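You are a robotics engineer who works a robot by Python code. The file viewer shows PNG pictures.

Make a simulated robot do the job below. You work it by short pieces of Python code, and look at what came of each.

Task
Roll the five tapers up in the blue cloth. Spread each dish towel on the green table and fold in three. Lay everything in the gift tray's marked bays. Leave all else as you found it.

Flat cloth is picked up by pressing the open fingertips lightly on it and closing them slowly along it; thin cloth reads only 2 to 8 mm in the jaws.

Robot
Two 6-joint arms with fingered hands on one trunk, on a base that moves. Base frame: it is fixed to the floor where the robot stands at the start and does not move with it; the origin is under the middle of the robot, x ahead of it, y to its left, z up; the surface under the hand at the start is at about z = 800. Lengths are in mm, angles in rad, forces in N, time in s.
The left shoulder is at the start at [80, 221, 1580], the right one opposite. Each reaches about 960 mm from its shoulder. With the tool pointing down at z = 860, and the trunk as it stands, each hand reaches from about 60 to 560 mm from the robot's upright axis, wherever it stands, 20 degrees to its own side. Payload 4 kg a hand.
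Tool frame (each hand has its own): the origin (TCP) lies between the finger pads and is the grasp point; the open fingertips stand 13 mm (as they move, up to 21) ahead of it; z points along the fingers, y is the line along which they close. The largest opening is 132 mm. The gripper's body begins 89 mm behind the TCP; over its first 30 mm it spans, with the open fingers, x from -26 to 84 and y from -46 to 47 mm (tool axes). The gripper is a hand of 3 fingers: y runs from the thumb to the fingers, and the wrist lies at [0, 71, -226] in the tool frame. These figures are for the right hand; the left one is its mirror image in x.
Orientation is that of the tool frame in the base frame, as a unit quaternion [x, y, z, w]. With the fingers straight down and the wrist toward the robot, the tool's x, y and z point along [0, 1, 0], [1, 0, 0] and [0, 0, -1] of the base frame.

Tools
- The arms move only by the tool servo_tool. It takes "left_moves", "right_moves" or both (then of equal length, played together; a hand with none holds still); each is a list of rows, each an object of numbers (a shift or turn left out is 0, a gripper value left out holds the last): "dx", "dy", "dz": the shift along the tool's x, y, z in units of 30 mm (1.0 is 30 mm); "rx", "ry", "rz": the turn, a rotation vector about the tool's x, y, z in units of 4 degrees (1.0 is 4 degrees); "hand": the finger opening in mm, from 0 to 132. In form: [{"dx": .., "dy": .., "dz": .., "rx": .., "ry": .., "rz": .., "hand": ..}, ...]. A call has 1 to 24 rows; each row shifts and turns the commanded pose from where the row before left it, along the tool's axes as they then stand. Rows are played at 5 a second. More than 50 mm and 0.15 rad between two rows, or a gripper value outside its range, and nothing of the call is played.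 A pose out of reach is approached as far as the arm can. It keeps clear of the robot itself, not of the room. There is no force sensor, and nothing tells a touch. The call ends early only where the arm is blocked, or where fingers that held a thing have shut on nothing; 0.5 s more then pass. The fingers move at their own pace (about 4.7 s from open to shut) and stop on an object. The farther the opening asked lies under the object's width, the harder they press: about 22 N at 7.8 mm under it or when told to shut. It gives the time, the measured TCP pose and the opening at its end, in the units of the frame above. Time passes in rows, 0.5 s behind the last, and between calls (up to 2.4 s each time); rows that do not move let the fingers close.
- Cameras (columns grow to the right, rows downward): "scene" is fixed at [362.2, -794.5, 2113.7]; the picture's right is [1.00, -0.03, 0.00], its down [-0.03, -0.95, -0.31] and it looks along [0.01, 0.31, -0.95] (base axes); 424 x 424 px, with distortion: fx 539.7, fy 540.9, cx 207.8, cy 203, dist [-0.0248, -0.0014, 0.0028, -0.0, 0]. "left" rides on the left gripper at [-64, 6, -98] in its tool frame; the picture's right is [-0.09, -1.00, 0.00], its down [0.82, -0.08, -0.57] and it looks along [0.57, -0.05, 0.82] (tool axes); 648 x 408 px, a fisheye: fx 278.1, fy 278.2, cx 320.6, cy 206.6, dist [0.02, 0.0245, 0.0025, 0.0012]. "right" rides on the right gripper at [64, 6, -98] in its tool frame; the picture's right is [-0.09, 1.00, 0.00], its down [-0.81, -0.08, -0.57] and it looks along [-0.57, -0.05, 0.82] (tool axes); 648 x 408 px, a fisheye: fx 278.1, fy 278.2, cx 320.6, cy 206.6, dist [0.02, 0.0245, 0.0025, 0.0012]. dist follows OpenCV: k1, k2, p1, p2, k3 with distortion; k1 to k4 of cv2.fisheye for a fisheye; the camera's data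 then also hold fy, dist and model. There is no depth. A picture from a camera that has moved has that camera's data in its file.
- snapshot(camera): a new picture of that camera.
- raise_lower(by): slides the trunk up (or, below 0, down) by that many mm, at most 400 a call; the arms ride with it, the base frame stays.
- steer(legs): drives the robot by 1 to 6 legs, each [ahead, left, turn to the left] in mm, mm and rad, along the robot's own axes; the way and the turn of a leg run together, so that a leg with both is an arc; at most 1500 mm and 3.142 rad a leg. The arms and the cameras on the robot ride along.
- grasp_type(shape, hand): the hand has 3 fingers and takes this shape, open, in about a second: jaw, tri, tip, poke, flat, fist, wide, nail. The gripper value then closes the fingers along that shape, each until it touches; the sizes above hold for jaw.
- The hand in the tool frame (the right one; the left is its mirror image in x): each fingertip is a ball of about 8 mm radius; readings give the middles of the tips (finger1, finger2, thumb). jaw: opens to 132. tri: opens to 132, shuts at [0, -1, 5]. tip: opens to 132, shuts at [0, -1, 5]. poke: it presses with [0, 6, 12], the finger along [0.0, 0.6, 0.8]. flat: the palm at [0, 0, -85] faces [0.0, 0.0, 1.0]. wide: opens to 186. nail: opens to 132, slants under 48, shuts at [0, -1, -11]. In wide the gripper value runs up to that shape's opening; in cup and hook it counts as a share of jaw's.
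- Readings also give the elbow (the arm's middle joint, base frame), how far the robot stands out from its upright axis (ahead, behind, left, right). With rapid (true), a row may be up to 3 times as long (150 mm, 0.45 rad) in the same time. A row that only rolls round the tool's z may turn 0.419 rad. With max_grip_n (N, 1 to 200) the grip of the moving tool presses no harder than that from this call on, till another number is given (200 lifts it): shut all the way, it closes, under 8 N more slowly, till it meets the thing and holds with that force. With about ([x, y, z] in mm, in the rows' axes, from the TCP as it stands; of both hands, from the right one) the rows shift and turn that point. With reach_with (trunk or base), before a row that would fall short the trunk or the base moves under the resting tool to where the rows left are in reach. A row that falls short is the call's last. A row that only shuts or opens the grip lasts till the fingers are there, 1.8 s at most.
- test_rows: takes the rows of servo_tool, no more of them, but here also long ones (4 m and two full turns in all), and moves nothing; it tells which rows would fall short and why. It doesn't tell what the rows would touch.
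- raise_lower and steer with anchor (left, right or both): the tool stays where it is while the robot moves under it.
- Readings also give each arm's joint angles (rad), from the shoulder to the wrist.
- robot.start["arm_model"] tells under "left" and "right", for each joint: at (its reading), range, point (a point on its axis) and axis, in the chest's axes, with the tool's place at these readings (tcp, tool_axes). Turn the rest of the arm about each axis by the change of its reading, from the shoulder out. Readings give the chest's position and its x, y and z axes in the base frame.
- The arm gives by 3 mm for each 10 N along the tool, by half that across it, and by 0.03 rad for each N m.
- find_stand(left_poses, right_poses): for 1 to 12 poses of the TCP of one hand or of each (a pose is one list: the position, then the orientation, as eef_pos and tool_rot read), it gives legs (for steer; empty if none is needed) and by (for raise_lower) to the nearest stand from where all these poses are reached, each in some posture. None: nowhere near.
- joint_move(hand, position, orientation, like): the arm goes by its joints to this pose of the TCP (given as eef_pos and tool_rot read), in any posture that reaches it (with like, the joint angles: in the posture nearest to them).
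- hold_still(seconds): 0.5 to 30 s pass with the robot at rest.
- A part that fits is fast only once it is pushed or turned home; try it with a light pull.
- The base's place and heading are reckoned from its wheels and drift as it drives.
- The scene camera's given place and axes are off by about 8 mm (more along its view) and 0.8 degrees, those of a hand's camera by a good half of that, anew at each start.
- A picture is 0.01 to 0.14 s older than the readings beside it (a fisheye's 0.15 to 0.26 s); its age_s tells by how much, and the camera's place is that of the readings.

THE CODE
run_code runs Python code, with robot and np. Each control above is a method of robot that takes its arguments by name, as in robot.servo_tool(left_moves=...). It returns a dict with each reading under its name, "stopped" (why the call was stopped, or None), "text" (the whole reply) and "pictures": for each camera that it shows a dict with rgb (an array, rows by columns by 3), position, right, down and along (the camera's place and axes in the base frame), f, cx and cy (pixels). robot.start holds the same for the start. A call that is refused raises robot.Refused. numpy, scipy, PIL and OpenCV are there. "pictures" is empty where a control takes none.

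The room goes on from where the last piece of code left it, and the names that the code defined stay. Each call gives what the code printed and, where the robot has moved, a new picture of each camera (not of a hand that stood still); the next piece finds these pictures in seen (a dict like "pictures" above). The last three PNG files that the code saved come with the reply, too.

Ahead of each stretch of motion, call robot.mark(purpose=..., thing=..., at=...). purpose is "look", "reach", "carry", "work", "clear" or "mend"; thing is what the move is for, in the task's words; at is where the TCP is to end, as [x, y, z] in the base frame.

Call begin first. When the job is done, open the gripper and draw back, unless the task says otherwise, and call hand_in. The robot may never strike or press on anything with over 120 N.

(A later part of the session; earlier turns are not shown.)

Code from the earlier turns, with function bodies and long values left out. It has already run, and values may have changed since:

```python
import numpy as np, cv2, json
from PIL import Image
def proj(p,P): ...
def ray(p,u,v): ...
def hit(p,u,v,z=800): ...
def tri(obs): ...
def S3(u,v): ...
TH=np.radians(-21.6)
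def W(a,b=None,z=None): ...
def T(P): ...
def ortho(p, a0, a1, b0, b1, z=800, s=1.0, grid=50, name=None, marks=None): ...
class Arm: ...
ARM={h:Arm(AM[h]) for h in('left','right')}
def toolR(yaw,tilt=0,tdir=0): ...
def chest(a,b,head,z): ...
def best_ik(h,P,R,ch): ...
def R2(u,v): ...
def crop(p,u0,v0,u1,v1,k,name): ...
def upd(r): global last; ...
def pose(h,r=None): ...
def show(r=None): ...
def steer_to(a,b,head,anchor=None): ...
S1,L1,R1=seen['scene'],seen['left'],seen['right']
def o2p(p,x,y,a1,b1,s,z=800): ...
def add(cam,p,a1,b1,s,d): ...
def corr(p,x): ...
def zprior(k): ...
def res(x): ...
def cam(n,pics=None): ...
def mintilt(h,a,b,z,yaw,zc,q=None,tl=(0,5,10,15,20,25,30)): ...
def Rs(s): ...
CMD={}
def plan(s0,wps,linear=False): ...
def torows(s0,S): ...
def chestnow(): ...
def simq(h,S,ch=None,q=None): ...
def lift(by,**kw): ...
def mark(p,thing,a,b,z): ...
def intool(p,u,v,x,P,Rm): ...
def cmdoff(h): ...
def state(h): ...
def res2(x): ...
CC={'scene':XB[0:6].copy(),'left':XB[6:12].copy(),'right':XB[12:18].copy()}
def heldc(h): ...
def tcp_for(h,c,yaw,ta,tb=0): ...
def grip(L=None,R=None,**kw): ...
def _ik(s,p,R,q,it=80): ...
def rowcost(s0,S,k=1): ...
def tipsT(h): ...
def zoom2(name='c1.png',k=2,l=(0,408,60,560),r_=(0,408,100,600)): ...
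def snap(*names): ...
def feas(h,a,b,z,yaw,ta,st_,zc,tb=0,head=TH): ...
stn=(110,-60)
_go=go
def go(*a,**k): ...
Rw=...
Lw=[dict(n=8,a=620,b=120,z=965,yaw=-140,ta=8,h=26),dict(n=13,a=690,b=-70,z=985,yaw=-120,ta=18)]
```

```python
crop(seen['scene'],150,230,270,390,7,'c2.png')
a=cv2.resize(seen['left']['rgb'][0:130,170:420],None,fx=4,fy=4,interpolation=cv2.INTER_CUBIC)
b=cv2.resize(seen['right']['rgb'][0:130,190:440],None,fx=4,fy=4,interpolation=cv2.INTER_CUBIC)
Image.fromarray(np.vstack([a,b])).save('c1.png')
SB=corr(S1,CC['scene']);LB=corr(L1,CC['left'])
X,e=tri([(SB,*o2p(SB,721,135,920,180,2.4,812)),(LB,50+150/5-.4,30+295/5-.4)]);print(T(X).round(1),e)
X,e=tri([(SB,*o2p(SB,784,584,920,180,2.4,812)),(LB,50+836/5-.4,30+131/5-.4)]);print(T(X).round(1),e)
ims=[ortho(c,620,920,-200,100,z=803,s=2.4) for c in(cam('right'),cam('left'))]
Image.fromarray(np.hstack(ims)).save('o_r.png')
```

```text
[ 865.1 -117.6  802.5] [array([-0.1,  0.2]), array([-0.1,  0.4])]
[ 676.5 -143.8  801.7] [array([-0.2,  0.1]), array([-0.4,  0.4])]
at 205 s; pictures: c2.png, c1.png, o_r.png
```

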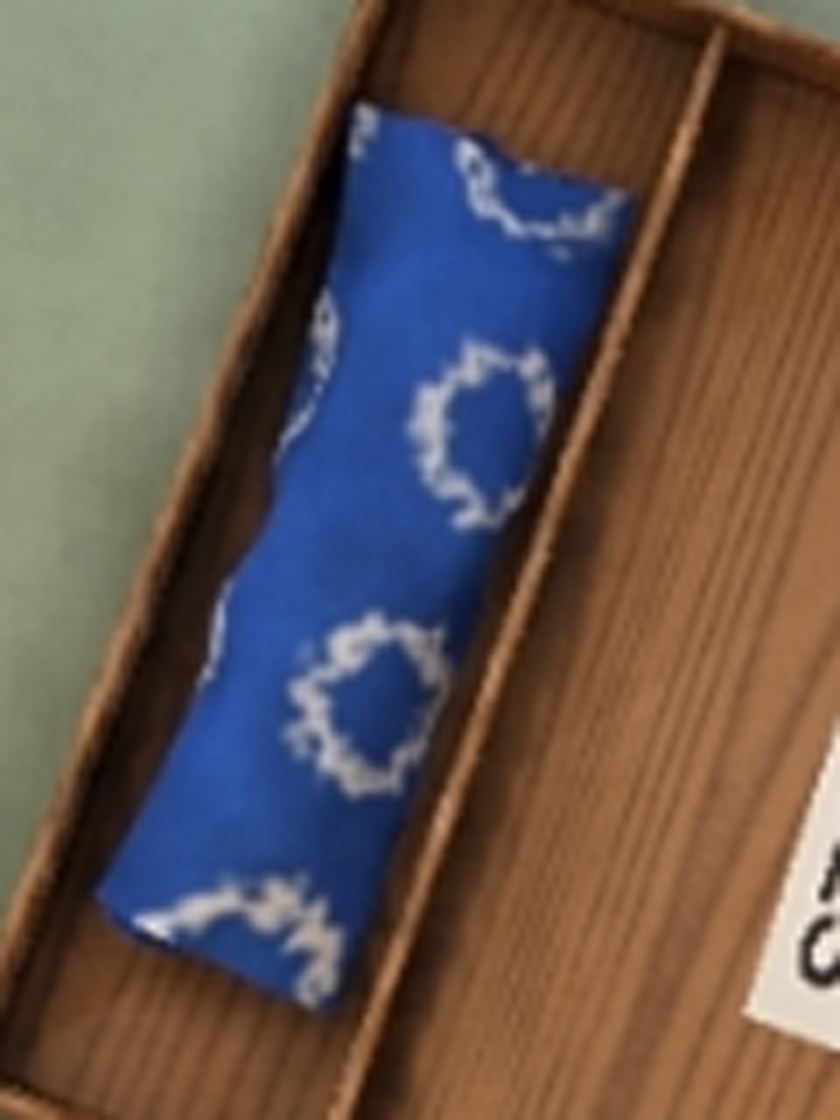

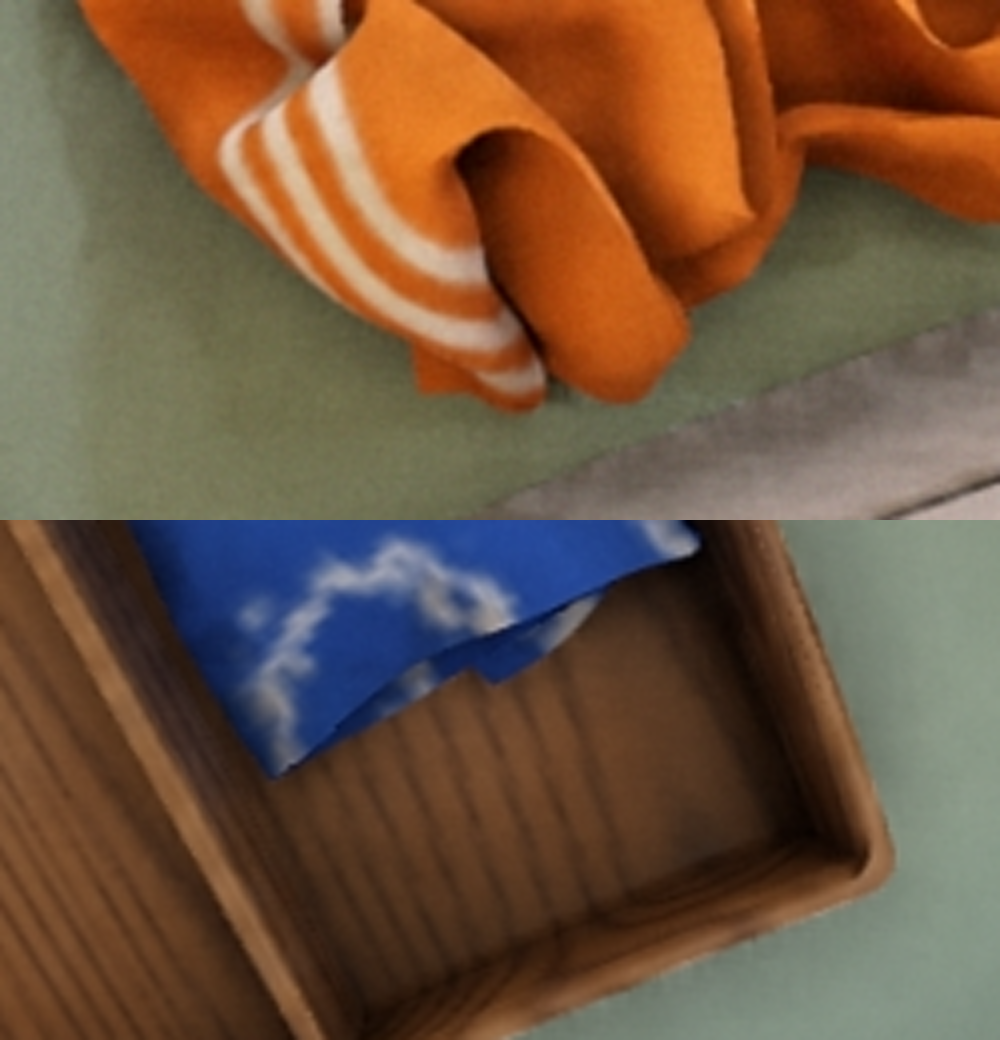

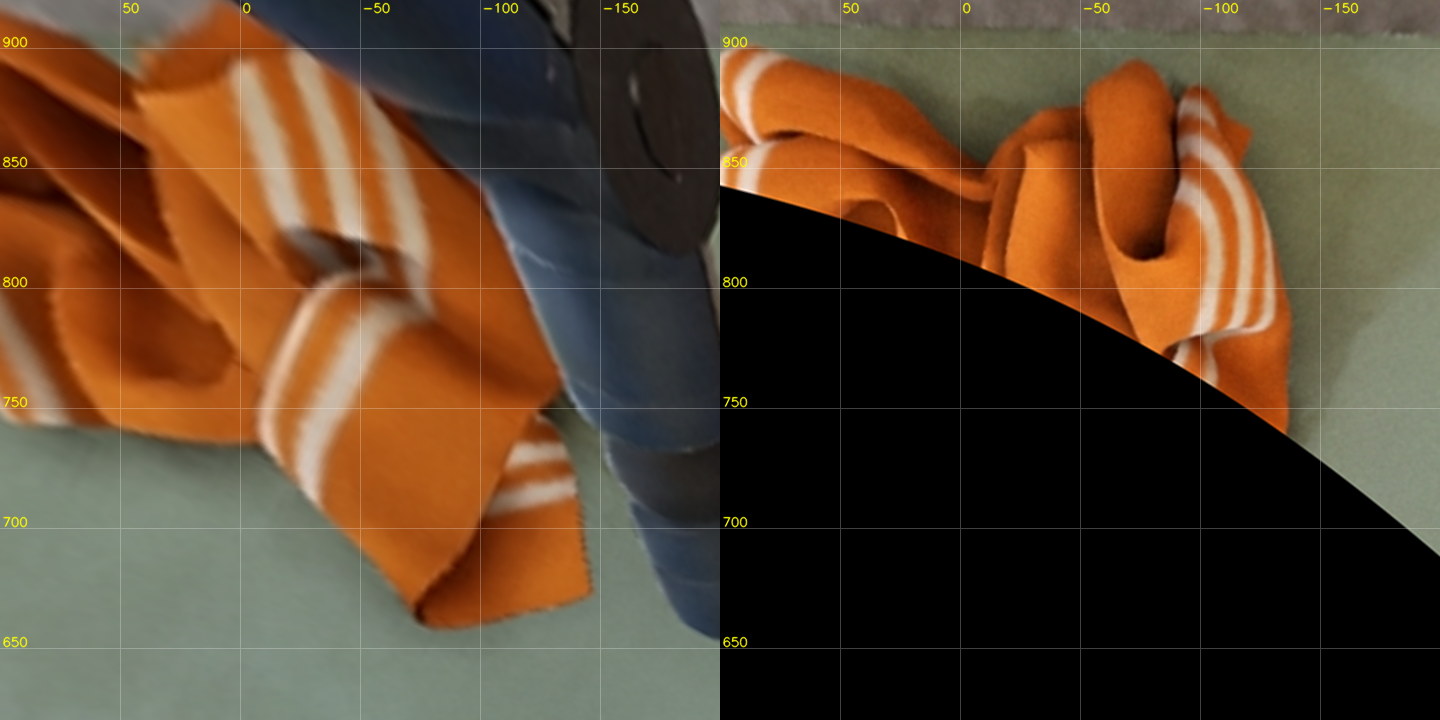

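```python
def tipz(yaw,ta,tb,w):
    t=np.array([[12,w/2+8,5.3],[-12,w/2+8,5.3],[0,-w/2-8,4.2]]);return T(t@Rs([0,0,0,yaw,ta,tb]).T)-[0,0,8]
print(tipz(-100,18,-10,26).round(1),tipz(-100,14,-10,26).round(1))
for zc in(1380,1340,1310):print(zc,feas('left',858,-108,815,-100,16,(140,-86),zc,tb=-10),feas('right',688,-128,815,170,0,(140,-86),zc))
Lw=[dict(n=6,a=855,b=-108,z=1003,yaw=-100,ta=16,tb=-10)];Rw=[dict(n=6,a=600,b=-235,z=1050,yaw=165)]
go(Lw,Rw,dry=True)
mark('reach','orange towel',856,-108,853)
r=go(Lw,Rw);r=lift(-150);show()
```

```text
[[  8.8 -23.1  -6.6]
 [-13.6 -19.6 -14.5]
 [  5.3  19.8 -14.3]] [[  8.7 -23.2  -7.2]
 [-14.1 -19.6 -13.6]
 [  5.   19.7 -14.7]]
1380 [-0.46  0.82  0.51 -0.66 -1.3  -1.01] [-0.45  0.16  1.6  -0.41 -1.19 -2.48]
1340 [-0.46  0.76  0.76 -0.64 -1.44 -1.12] [-0.45  0.17  1.69 -0.4  -1.29 -2.52]
1310 [-0.46  0.74  0.87 -0.63 -1.53 -1.18] [-0.45  0.19  1.76 -0.39 -1.37 -2.56]
left n 6 ikerr 0.2 at [] qmin [-0.5   0.59  0.95 -0.83 -1.58 -1.46] qmax [-0.46  0.74  1.12 -0.63 -1.46 -1.23] dq 0.06
right n 6 ikerr 0.2 at [] qmin [-0.28 -0.16  2.12 -0.35 -1.6  -2.71] qmax [-0.2  -0.02  2.24 -0.34 -1.36 -2.63] dq 0.06
every row is in reach

left T [ 854.  -107.8  854. ] yaw -101.2 z [ 0.27 -0.17 -0.95] w 26.3 q [-0.456, 0.716, 0.997, -0.63, -1.6, -1.243]
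right T [ 600.1 -235.   900.7] yaw 164.8 z [-0. -0. -1.] w 25.5 q [-0.291, -0.03, 2.255, -0.353, -1.604, -2.705]
t 209.3 base [101.0, -131.3, -0.372] chest [100.8, -136.1, 1324.9] stopped None
at 209 s; pictures: scene, right, left
```

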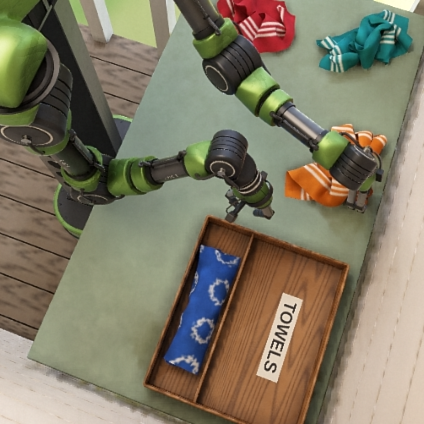

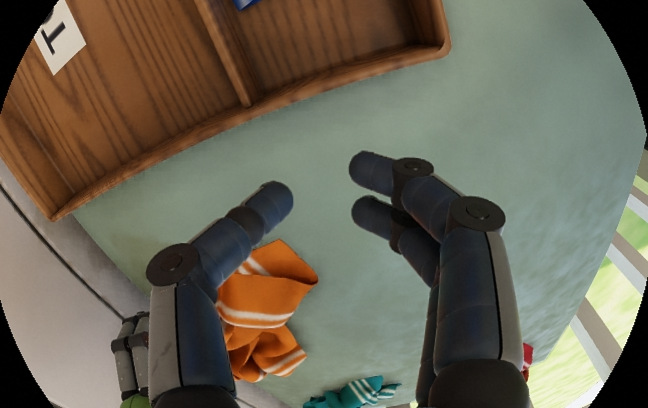

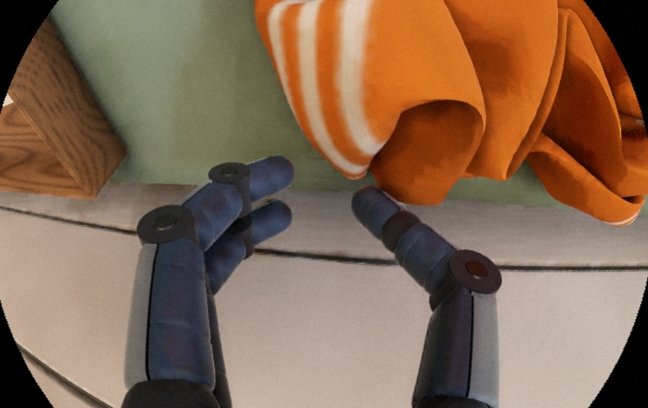

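```python
mark('reach','orange towel',856,-109,816)
r=go([dict(n=5,a=856,b=-109,z=815.8)]);print(cmdoff('left'))
r=grip(L=0,max_grip_n=25);print(r['left_fingertips'])
mark('work','orange towel',835,-105,880)
r=go([dict(n=5,a=838,b=-108,z=880)]);show();print(r['left_fingertips'])
```

```text
[ 0.32569064 -0.96002094 -2.83820841]
[[-11.5, 4.8, 5.7], [11.6, 2.6, 5.2], [-0.4, -6.8, 4.1]]
left T [ 837.7 -107.6  880.2] yaw -101.2 z [ 0.27 -0.17 -0.95] w 0.0 q [-0.468, 0.672, 1.152, -0.637, -1.696, -1.299]
right T [ 600.4 -235.   900. ] yaw 164.8 z [-0. -0. -1.] w 25.5 q [-0.291, -0.03, 2.253, -0.353, -1.602, -2.705]
t 214.3 base [101.0, -131.3, -0.372] chest [101.0, -136.2, 1324.9] stopped None
[[-11.5, 4.8, 5.7], [11.6, 2.6, 5.2], [-0.4, -6.8, 4.1]]
at 214 s; pictures: scene, left
```

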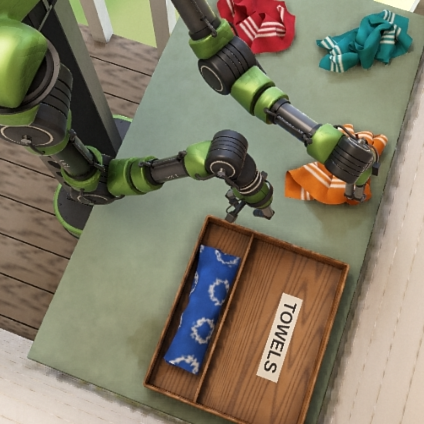

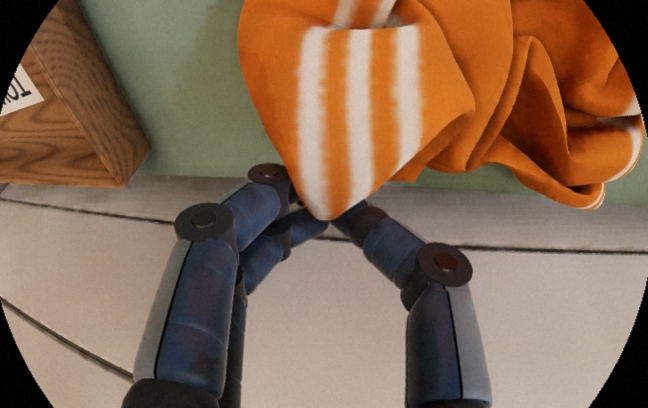

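```python
mark('work','orange towel',770,30,935)
r=go([dict(n=4,a=815,b=-70,z=935,yaw=-115,ta=14,tb=-6),dict(n=6,a=765,b=35,z=940,yaw=-150,ta=8,tb=0)]);show()
snap();ortho(cam('scene'),560,920,-260,200,z=803,s=2.2,name='o_s.png');
```

```text
left T [764.5  34.1 940.3] yaw -149.5 z [ 0.14  0.01 -0.99] w 0.0 q [-0.295, 0.368, 1.822, -0.527, -1.531, -2.459]
right T [ 600.3 -234.7  900.1] yaw 164.8 z [-0. -0. -1.] w 25.5 q [-0.291, -0.03, 2.251, -0.353, -1.602, -2.705]
t 217.7 base [101.0, -131.3, -0.372] chest [100.8, -135.6, 1324.9] stopped None
at 218 s; pictures: scene, left, o_s.png
```

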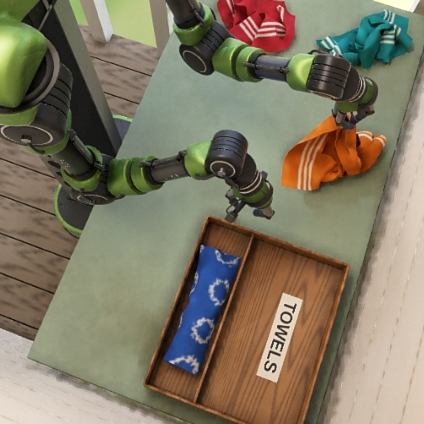

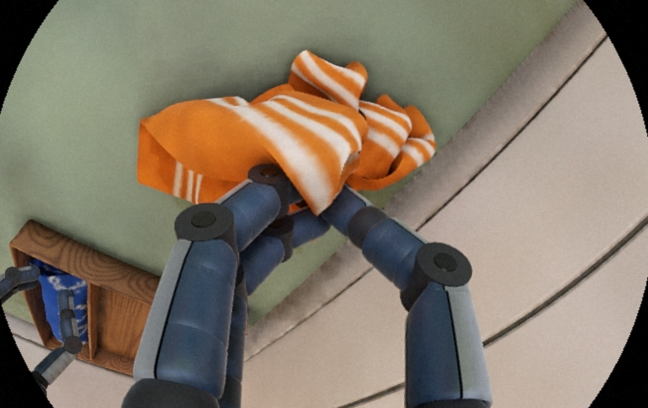

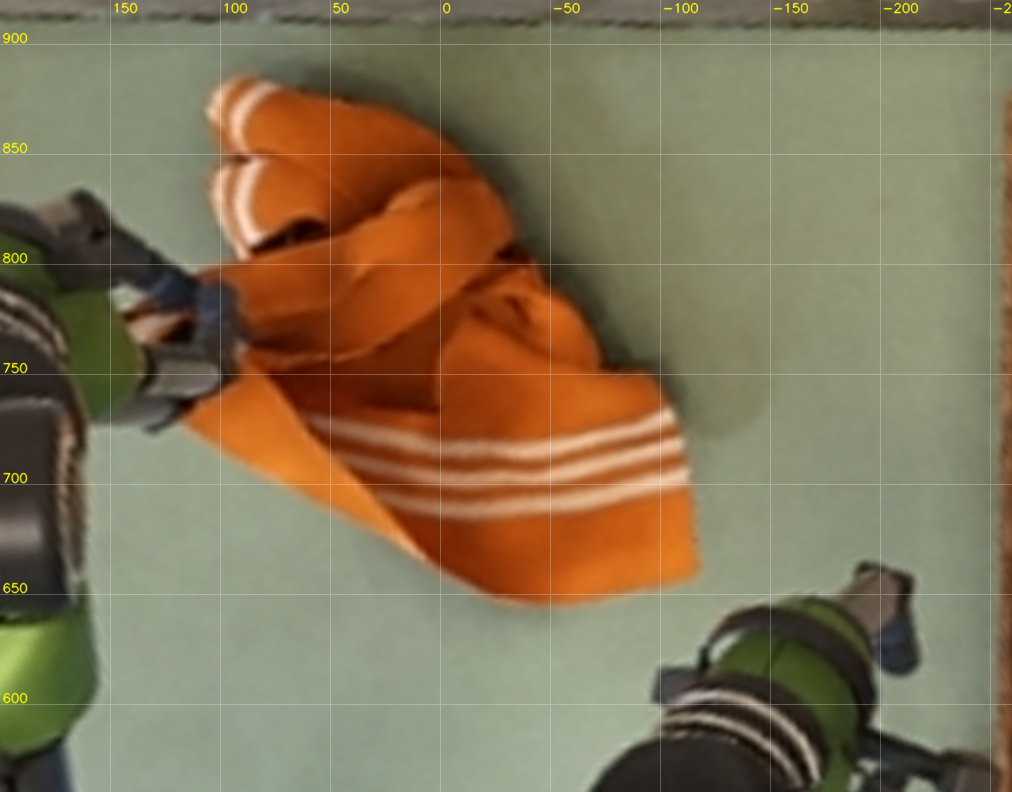

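```python
mark('reach','orange towel',672,-100,835)
r=go(R=[dict(n=7,a=671,b=-102,z=836,yaw=180)]);show()
snap('right');ortho(cam('right'),600,780,-200,0,z=803,s=4,name='o_r.png',marks=tipsT('right'));
```

```text
left T [764.4  34.2 939.6] yaw -149.5 z [ 0.14  0.   -0.99] w 0.0 q [-0.297, 0.367, 1.824, -0.527, -1.529, -2.459]
right T [ 671.3 -100.9  836.3] yaw -179.7 z [-0. -0. -1.] w 25.5 q [-0.501, 0.173, 1.808, -0.323, -1.358, -2.674]
t 219.7 base [101.0, -131.3, -0.372] chest [101.3, -135.4, 1324.9] stopped None
at 220 s; pictures: scene, right, o_r.png
```

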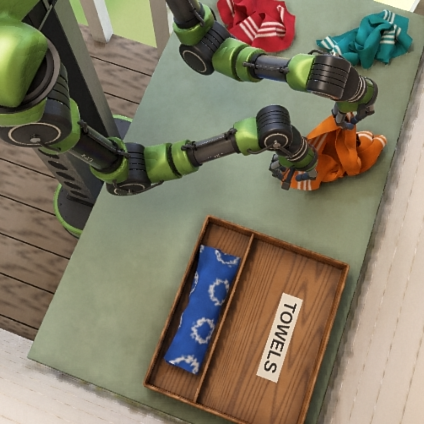

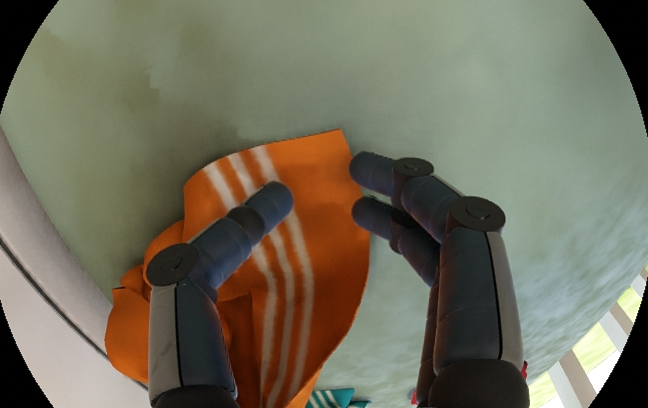

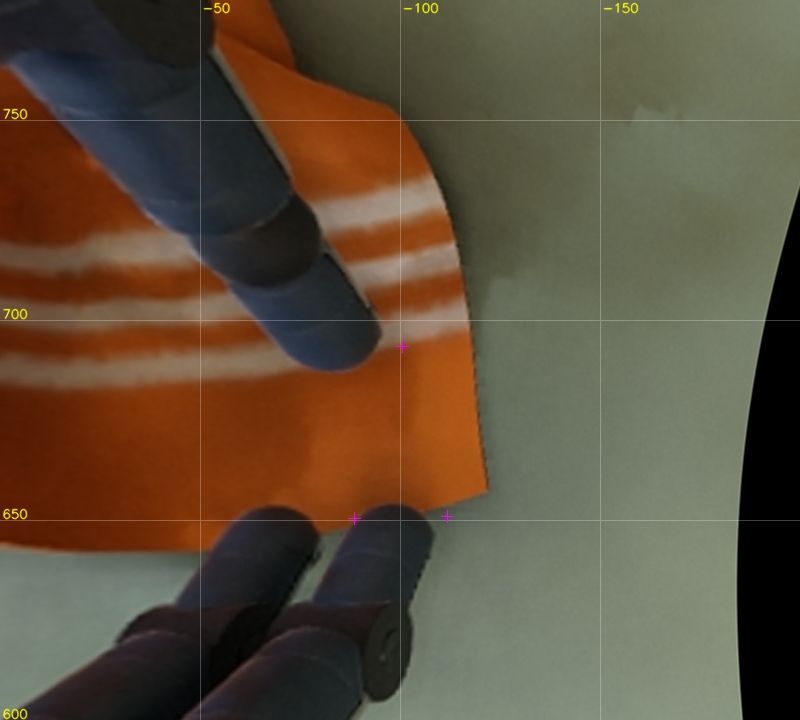

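```python
mark('reach','orange towel',668,-102,813.5)
r=go(R=[dict(n=4,a=668,b=-102,z=813.3)]);r=grip(R=0,max_grip_n=25)
mark('work','orange towel',755,-180,1280)
Lw=[dict(n=4,a=762,b=45,z=955,yaw=-155),dict(n=6,a=755,b=58,z=1030,yaw=-165,ta=15)];Rw=[dict(n=4,a=685,b=-125,z=890,yaw=176,ta=4),dict(n=6,a=755,b=-175,z=1030,yaw=168,ta=15)]
r=go(Lw,Rw);r=lift(250);show()
```

```text
left T [ 754.4   57.5 1278.9] yaw -164.4 z [ 0.26  0.   -0.97] w 0.0 q [-0.23, 0.374, 2.082, -0.351, -1.55, -2.789]
right T [ 755.  -174.4 1278.1] yaw 167.4 z [ 0.25 -0.   -0.97] w 0.0 q [-0.351, 0.4, 2.033, -0.422, -1.55, -2.747]
t 230.1 base [101.0, -131.3, -0.372] chest [101.6, -135.5, 1575.2] stopped None
at 230 s; pictures: scene, right, left
```

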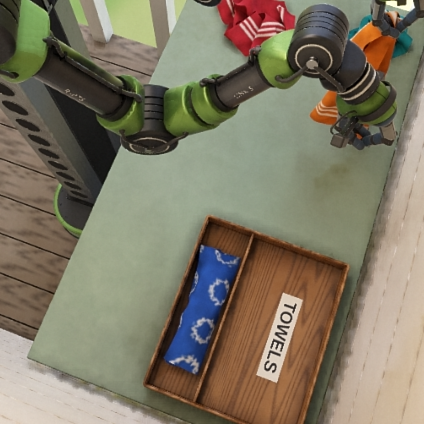

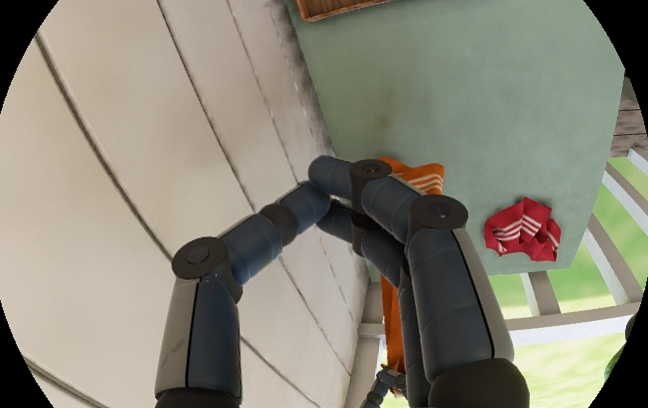

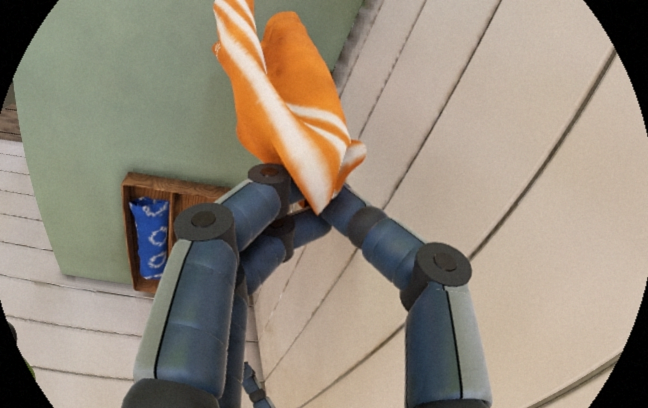

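```python
crop(seen['scene'],280,0,424,170,6,'c1.png');crop(seen['right'],320,130,500,408,4,'c2.png')
```

```text
at 230 s; pictures: c1.png, c2.png
```

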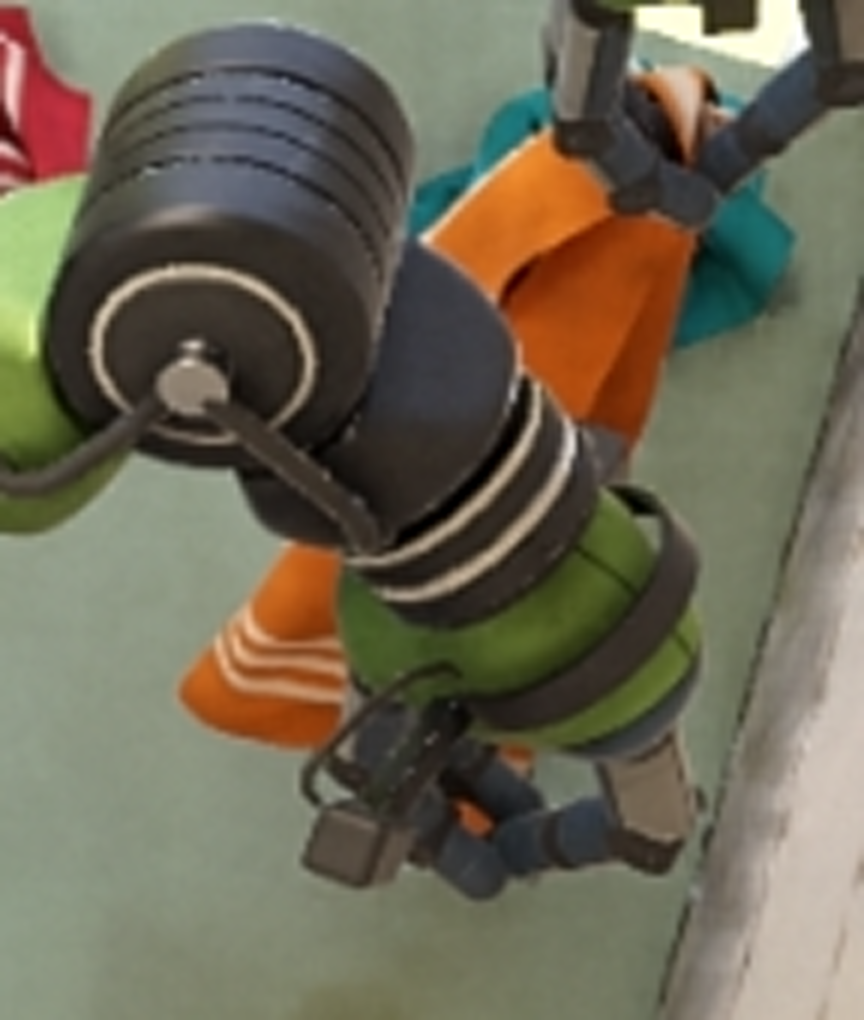

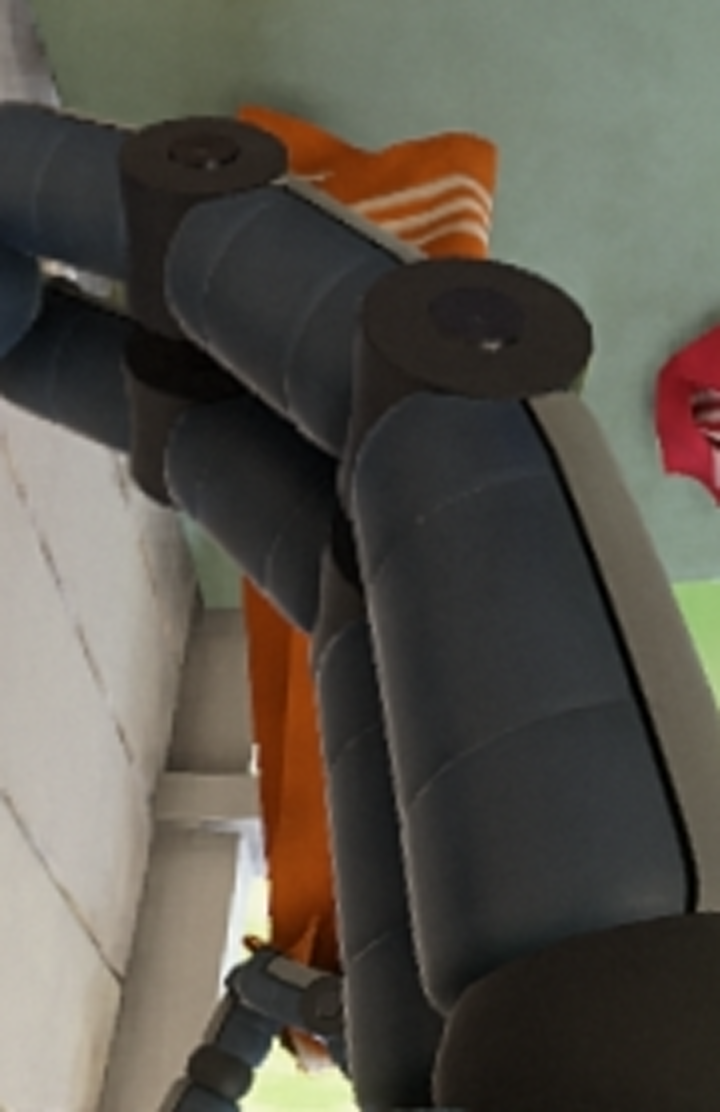

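```python
mark('mend','orange towel',640,-130,1080)
r=go(R=[dict(n=9,a=640,b=-135,z=1080,yaw=160,ta=8,tb=20,h=60)]);show()
snap('right','scene');crop(seen['scene'],270,0,424,170,6,'c1.png');crop(seen['right'],130,100,480,408,3.2,'c2.png')
```

```text
left T [ 754.9   57.2 1279.8] yaw -164.4 z [ 0.26  0.   -0.97] w 0.0 q [-0.23, 0.375, 2.082, -0.349, -1.552, -2.791]
right T [ 641.  -135.1 1079.6] yaw 160.1 z [ 0.13  0.34 -0.93] w 60.6 q [-0.358, -0.073, 2.025, -0.232, -1.196, -2.295]
t 234.6 base [101.0, -131.3, -0.372] chest [101.3, -135.6, 1575.0] stopped None
at 235 s; pictures: scene, right, c1.png, c2.png
```

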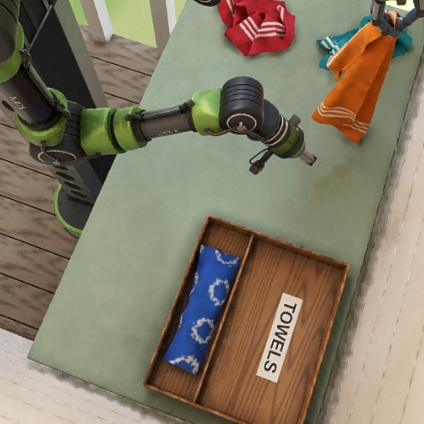

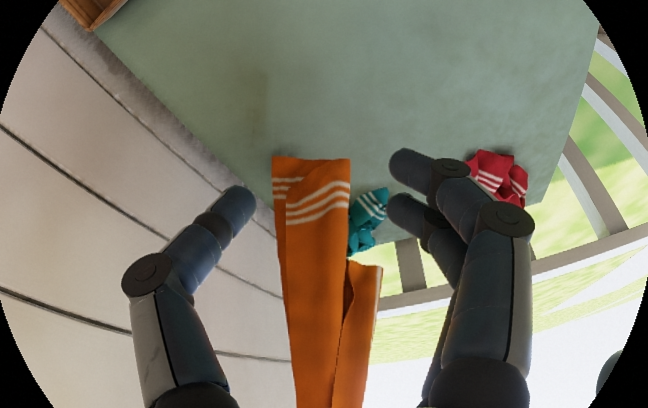

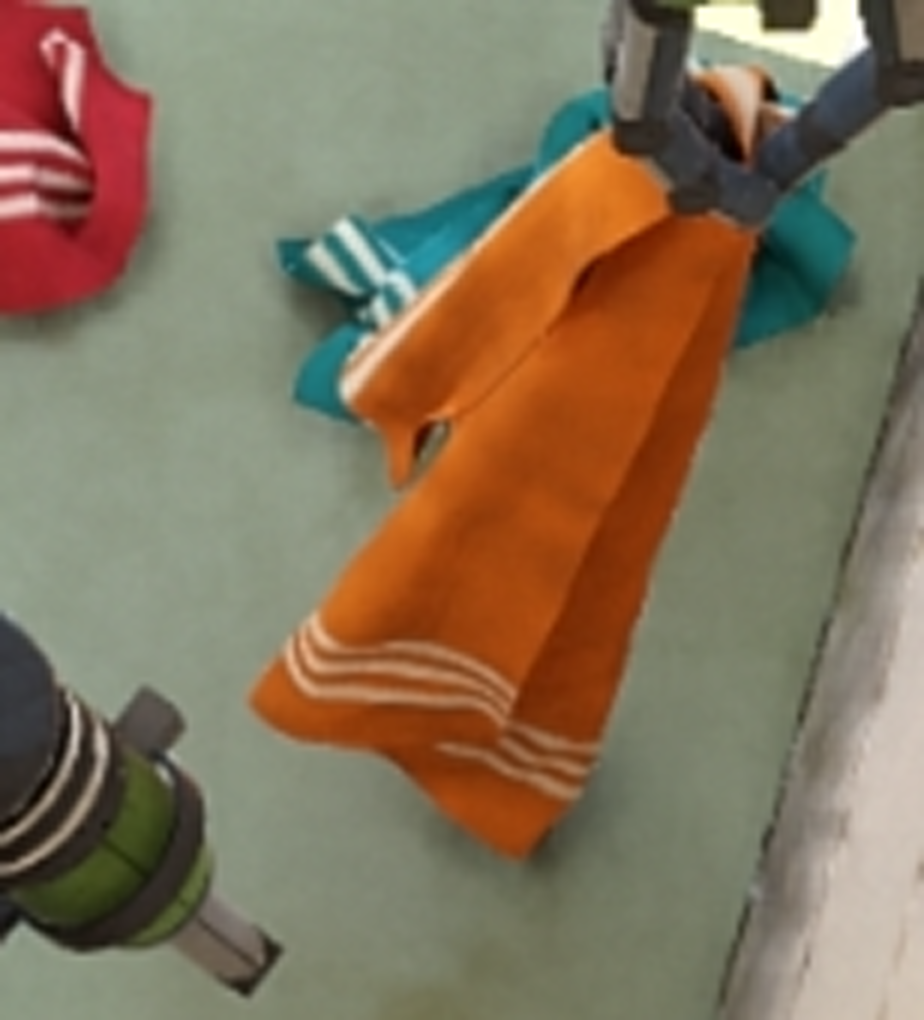

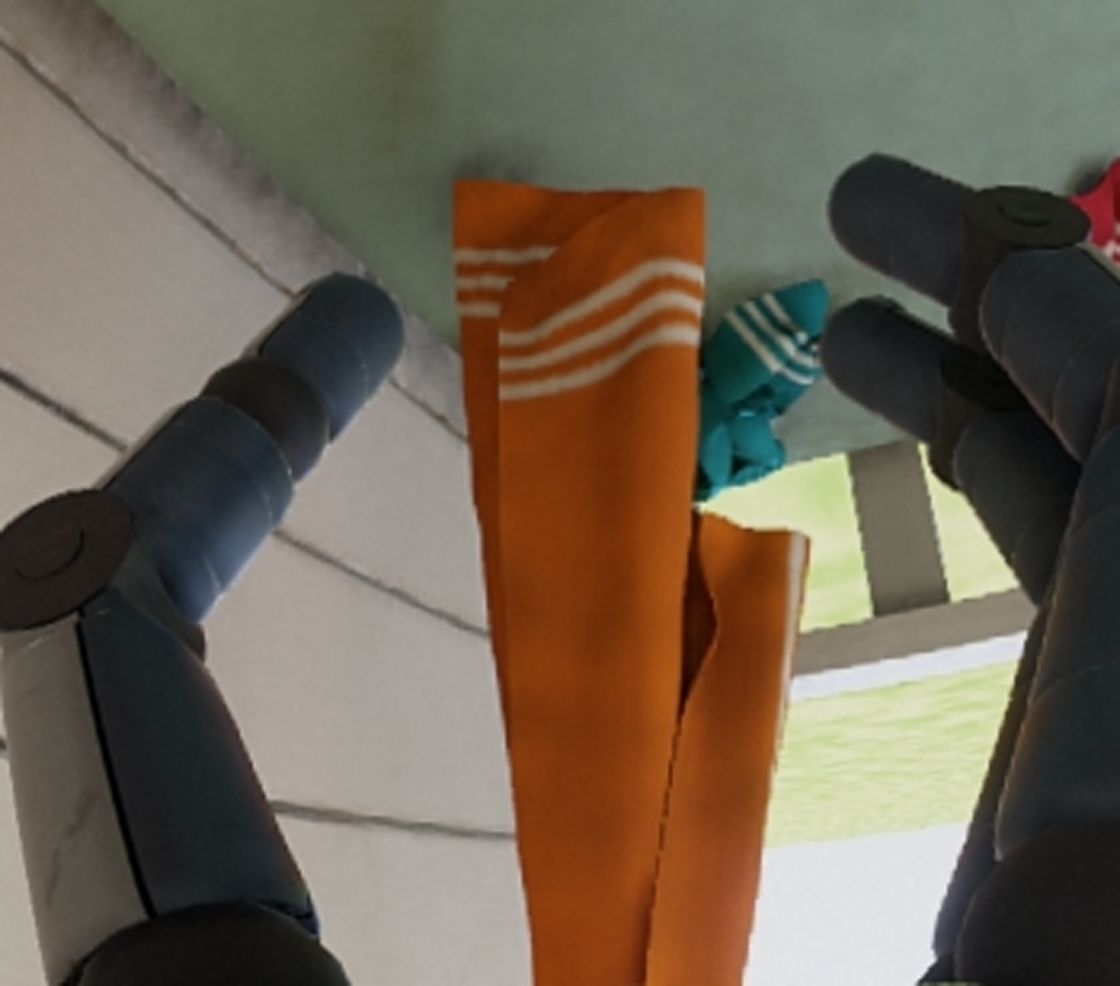

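```python
def cp(u,v,u0,v0,k): return u0+(u+.5)/k-.5,v0+(v+.5)/k-.5
Sc,Rc=cam('scene'),cam('right')
for n,s_,r_ in(('C1',(450,415),(695,510)),('flapfold',(343,390),(808,537)),('low',(520,860),(455,180)),('C3',(510,737),(503,285)),('foldbot',(248,700),(703,188)),('notch',(575,285),(716,630))):
    X,e=tri([(Sc,*cp(*s_,270,0,6)),(Rc,*cp(*r_,130,100,3.2))]);print(n,T(X).round(0),e)
```

```text
C1 [715. 137. 990.] [array([1.2, 1.1]), array([2.5, 0.3])]
flapfold [ 666.  116. 1021.] [array([-0.8, -0.5]), array([-1.5,  0. ])]
low [811.  56. 809.] [array([0. , 0.2]), array([0.2, 0.2])]
C3 [784.  70. 882.] [array([0.3, 0.7]), array([1.1, 0.5])]
foldbot [675.  56. 875.] [array([-0.1, -0.1]), array([-0.2, -0. ])]
notch [ 734.  185. 1033.] [array([-1.9, -1.5]), array([-3.5, -0.2])]
at 235 s; pictures: none, as the robot has not moved
```

```python
Lw=[dict(n=8,a=725,b=-120,z=1268,yaw=-160,ta=12),dict(n=9,a=450,b=-150,z=1105,yaw=-165,ta=0),dict(n=7,a=405,b=45,z=905,yaw=-170)]
Rw=[dict(n=6,a=560,b=-370,z=1050,yaw=125,ta=0,tb=0,h=26),dict(n=9,a=470,b=-420,z=980,yaw=120),dict(n=9,a=450,b=-300,z=930,yaw=150)]
go(Lw,Rw,dry=True);
```

```text
left n 25 ikerr 0.2 at [] qmin [-1.09 -0.57  1.85 -0.72 -1.85 -2.76] qmax [-0.27  0.49  2.13 -0.38 -0.98 -1.92] dq 0.15
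right n 25 ikerr 0.2 at [] qmin [-0.31 -0.54  1.99 -0.57 -1.47 -2.29] qmax [ 0.24 -0.09  2.12 -0.26 -0.99 -2.16] dq 0.08
every row is in reach
at 235 s; pictures: scene
```

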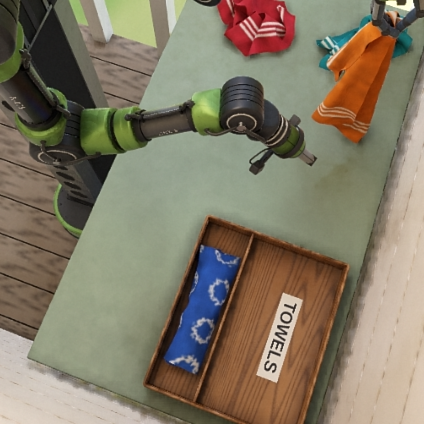

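```python
mark('mend','orange towel',450,-150,1105)
r=go(Lw[:2],Rw[:2]);show()
snap();crop(seen['scene'],150,40,400,240,4.5,'c1.png')
```

```text
left T [ 449.6 -149.6 1105.1] yaw -165.3 z [-0.  0. -1.] w 0.0 q [-1.082, -0.042, 2.119, -0.696, -1.813, -2.075]
right T [ 469.9 -419.8  979.3] yaw 120.1 z [ 0.    0.01 -1.  ] w 26.8 q [0.237, -0.443, 2.082, -0.527, -1.171, -2.234]
t 239.4 base [101.0, -131.3, -0.372] chest [99.0, -135.6, 1575.0] stopped None
at 240 s; pictures: scene, right, left, c1.png
```

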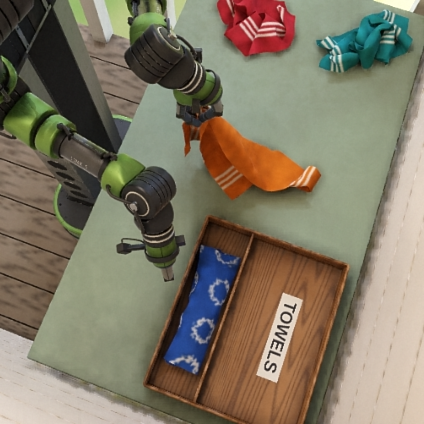

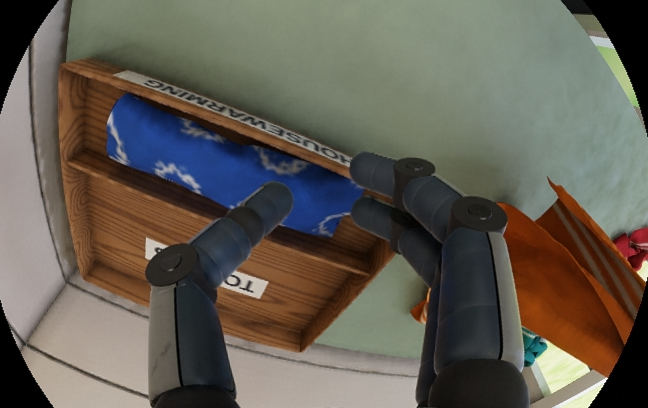

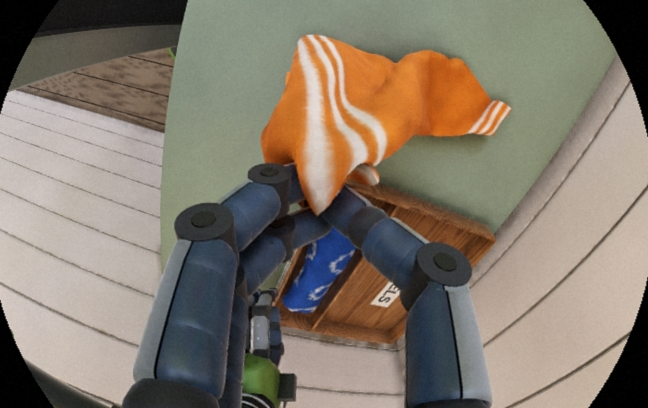

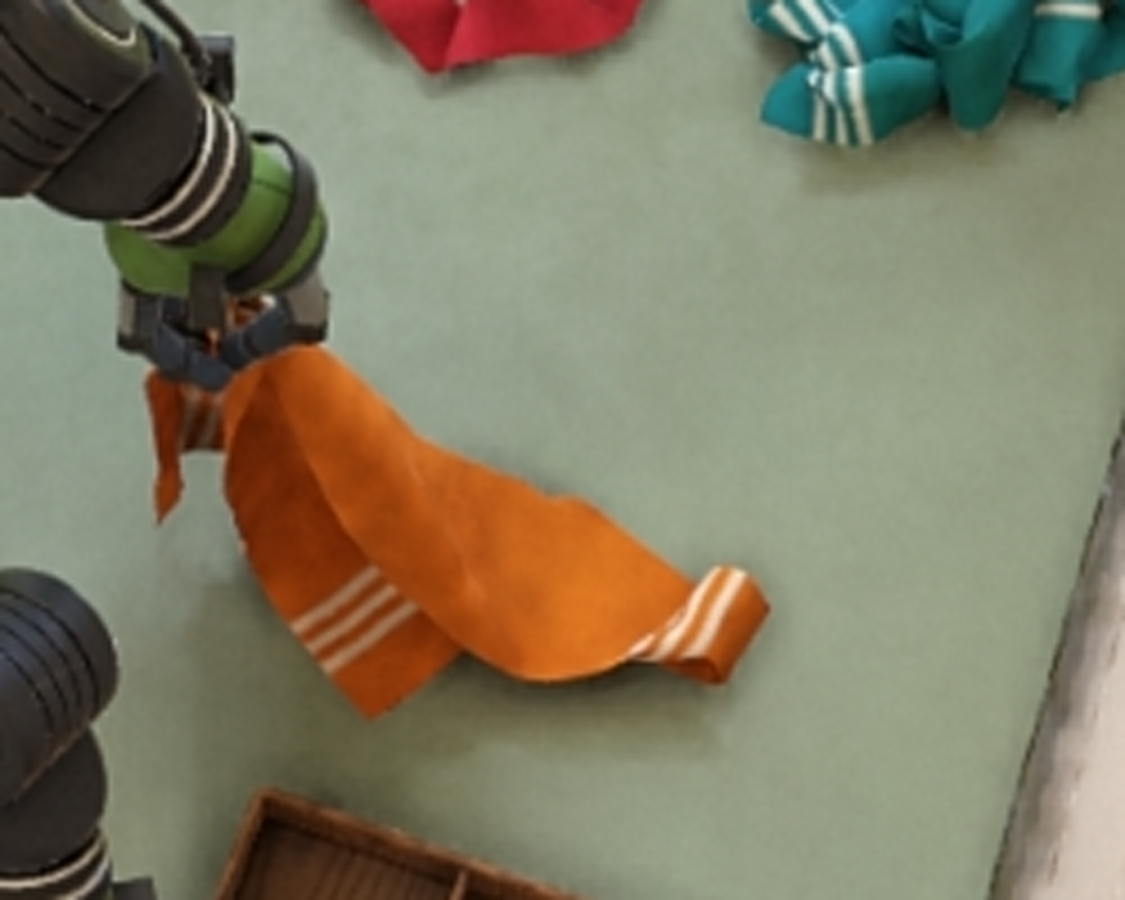

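```python
mark('mend','orange towel',410,30,885)
r=go([dict(n=4,a=440,b=-120,z=1030,yaw=-168),dict(n=6,a=420,b=30,z=885,yaw=-172)],[dict(n=10,a=420,b=-270,z=915,yaw=160)]);show()
snap();ortho(cam('scene'),280,850,-330,200,z=803,s=1.8,name='o_s.png');
```

```text
left T [420.9  29.6 885. ] yaw -171.8 z [ 0.    0.01 -1.  ] w 0.0 q [-0.726, -0.51, 1.838, -0.658, -0.942, -1.988]
right T [ 421.5 -270.5  914. ] yaw 159.8 z [ 0.01  0.   -1.  ] w 26.8 q [-0.44, -0.604, 1.974, -0.611, -0.932, -2.082]
t 242.9 base [101.0, -131.3, -0.372] chest [98.4, -134.5, 1575.0] stopped None
at 243 s; pictures: scene, right, left, o_s.png
```

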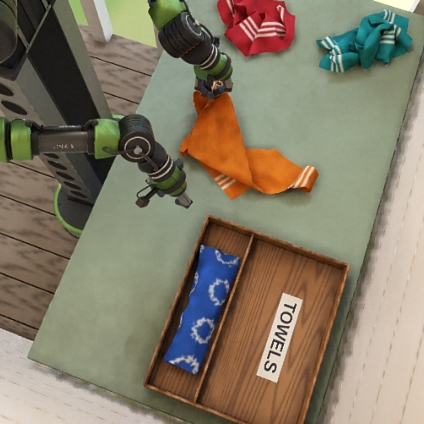

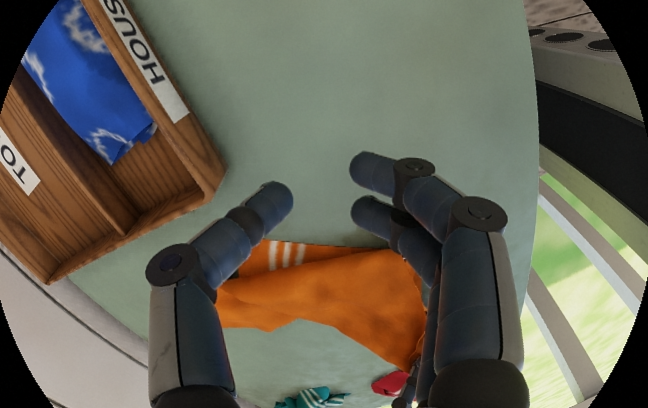

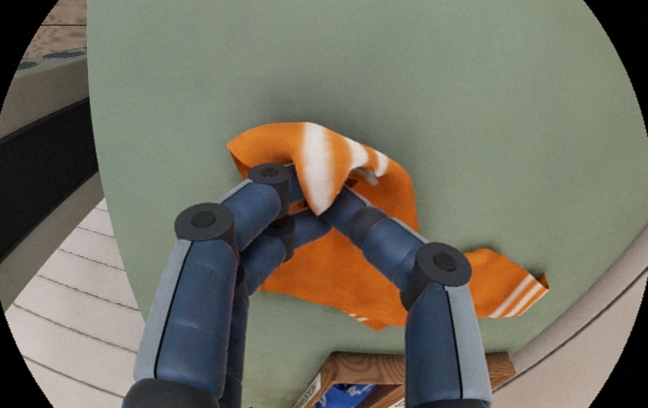

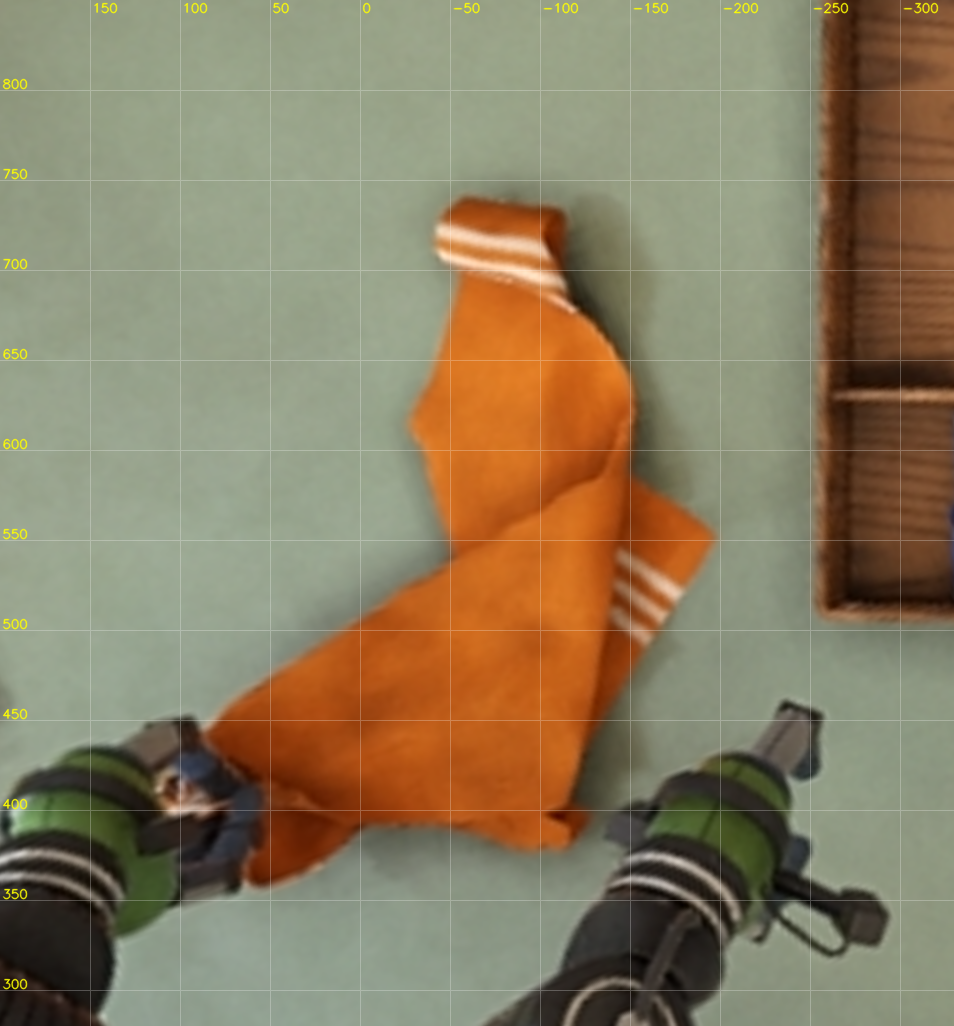

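```python
mark('mend','orange towel',392,-135,870)
r=go([dict(n=7,a=478,b=20,z=950,yaw=-170)],[dict(n=7,a=392,b=-150,z=875,yaw=175)]);show()
snap();ortho(cam('scene'),280,850,-330,200,z=803,s=1.8,name='o_s.png');ortho(cam('right'),300,600,-260,40,z=803,s=3,name='o_r.png',marks=tipsT('right'));
```

```text
left T [478.7  19.9 950. ] yaw -170.3 z [ 0.  0. -1.] w 0.0 q [-0.592, -0.414, 1.976, -0.529, -1.075, -2.248]
right T [ 393.7 -149.6  874.5] yaw 174.8 z [ 0.01  0.   -1.  ] w 26.8 q [-1.028, -0.449, 1.772, -0.719, -1.093, -1.751]
t 245.4 base [101.0, -131.3, -0.372] chest [98.9, -134.7, 1575.0] stopped None
at 245 s; pictures: scene, right, left, o_s.png, o_r.png
```

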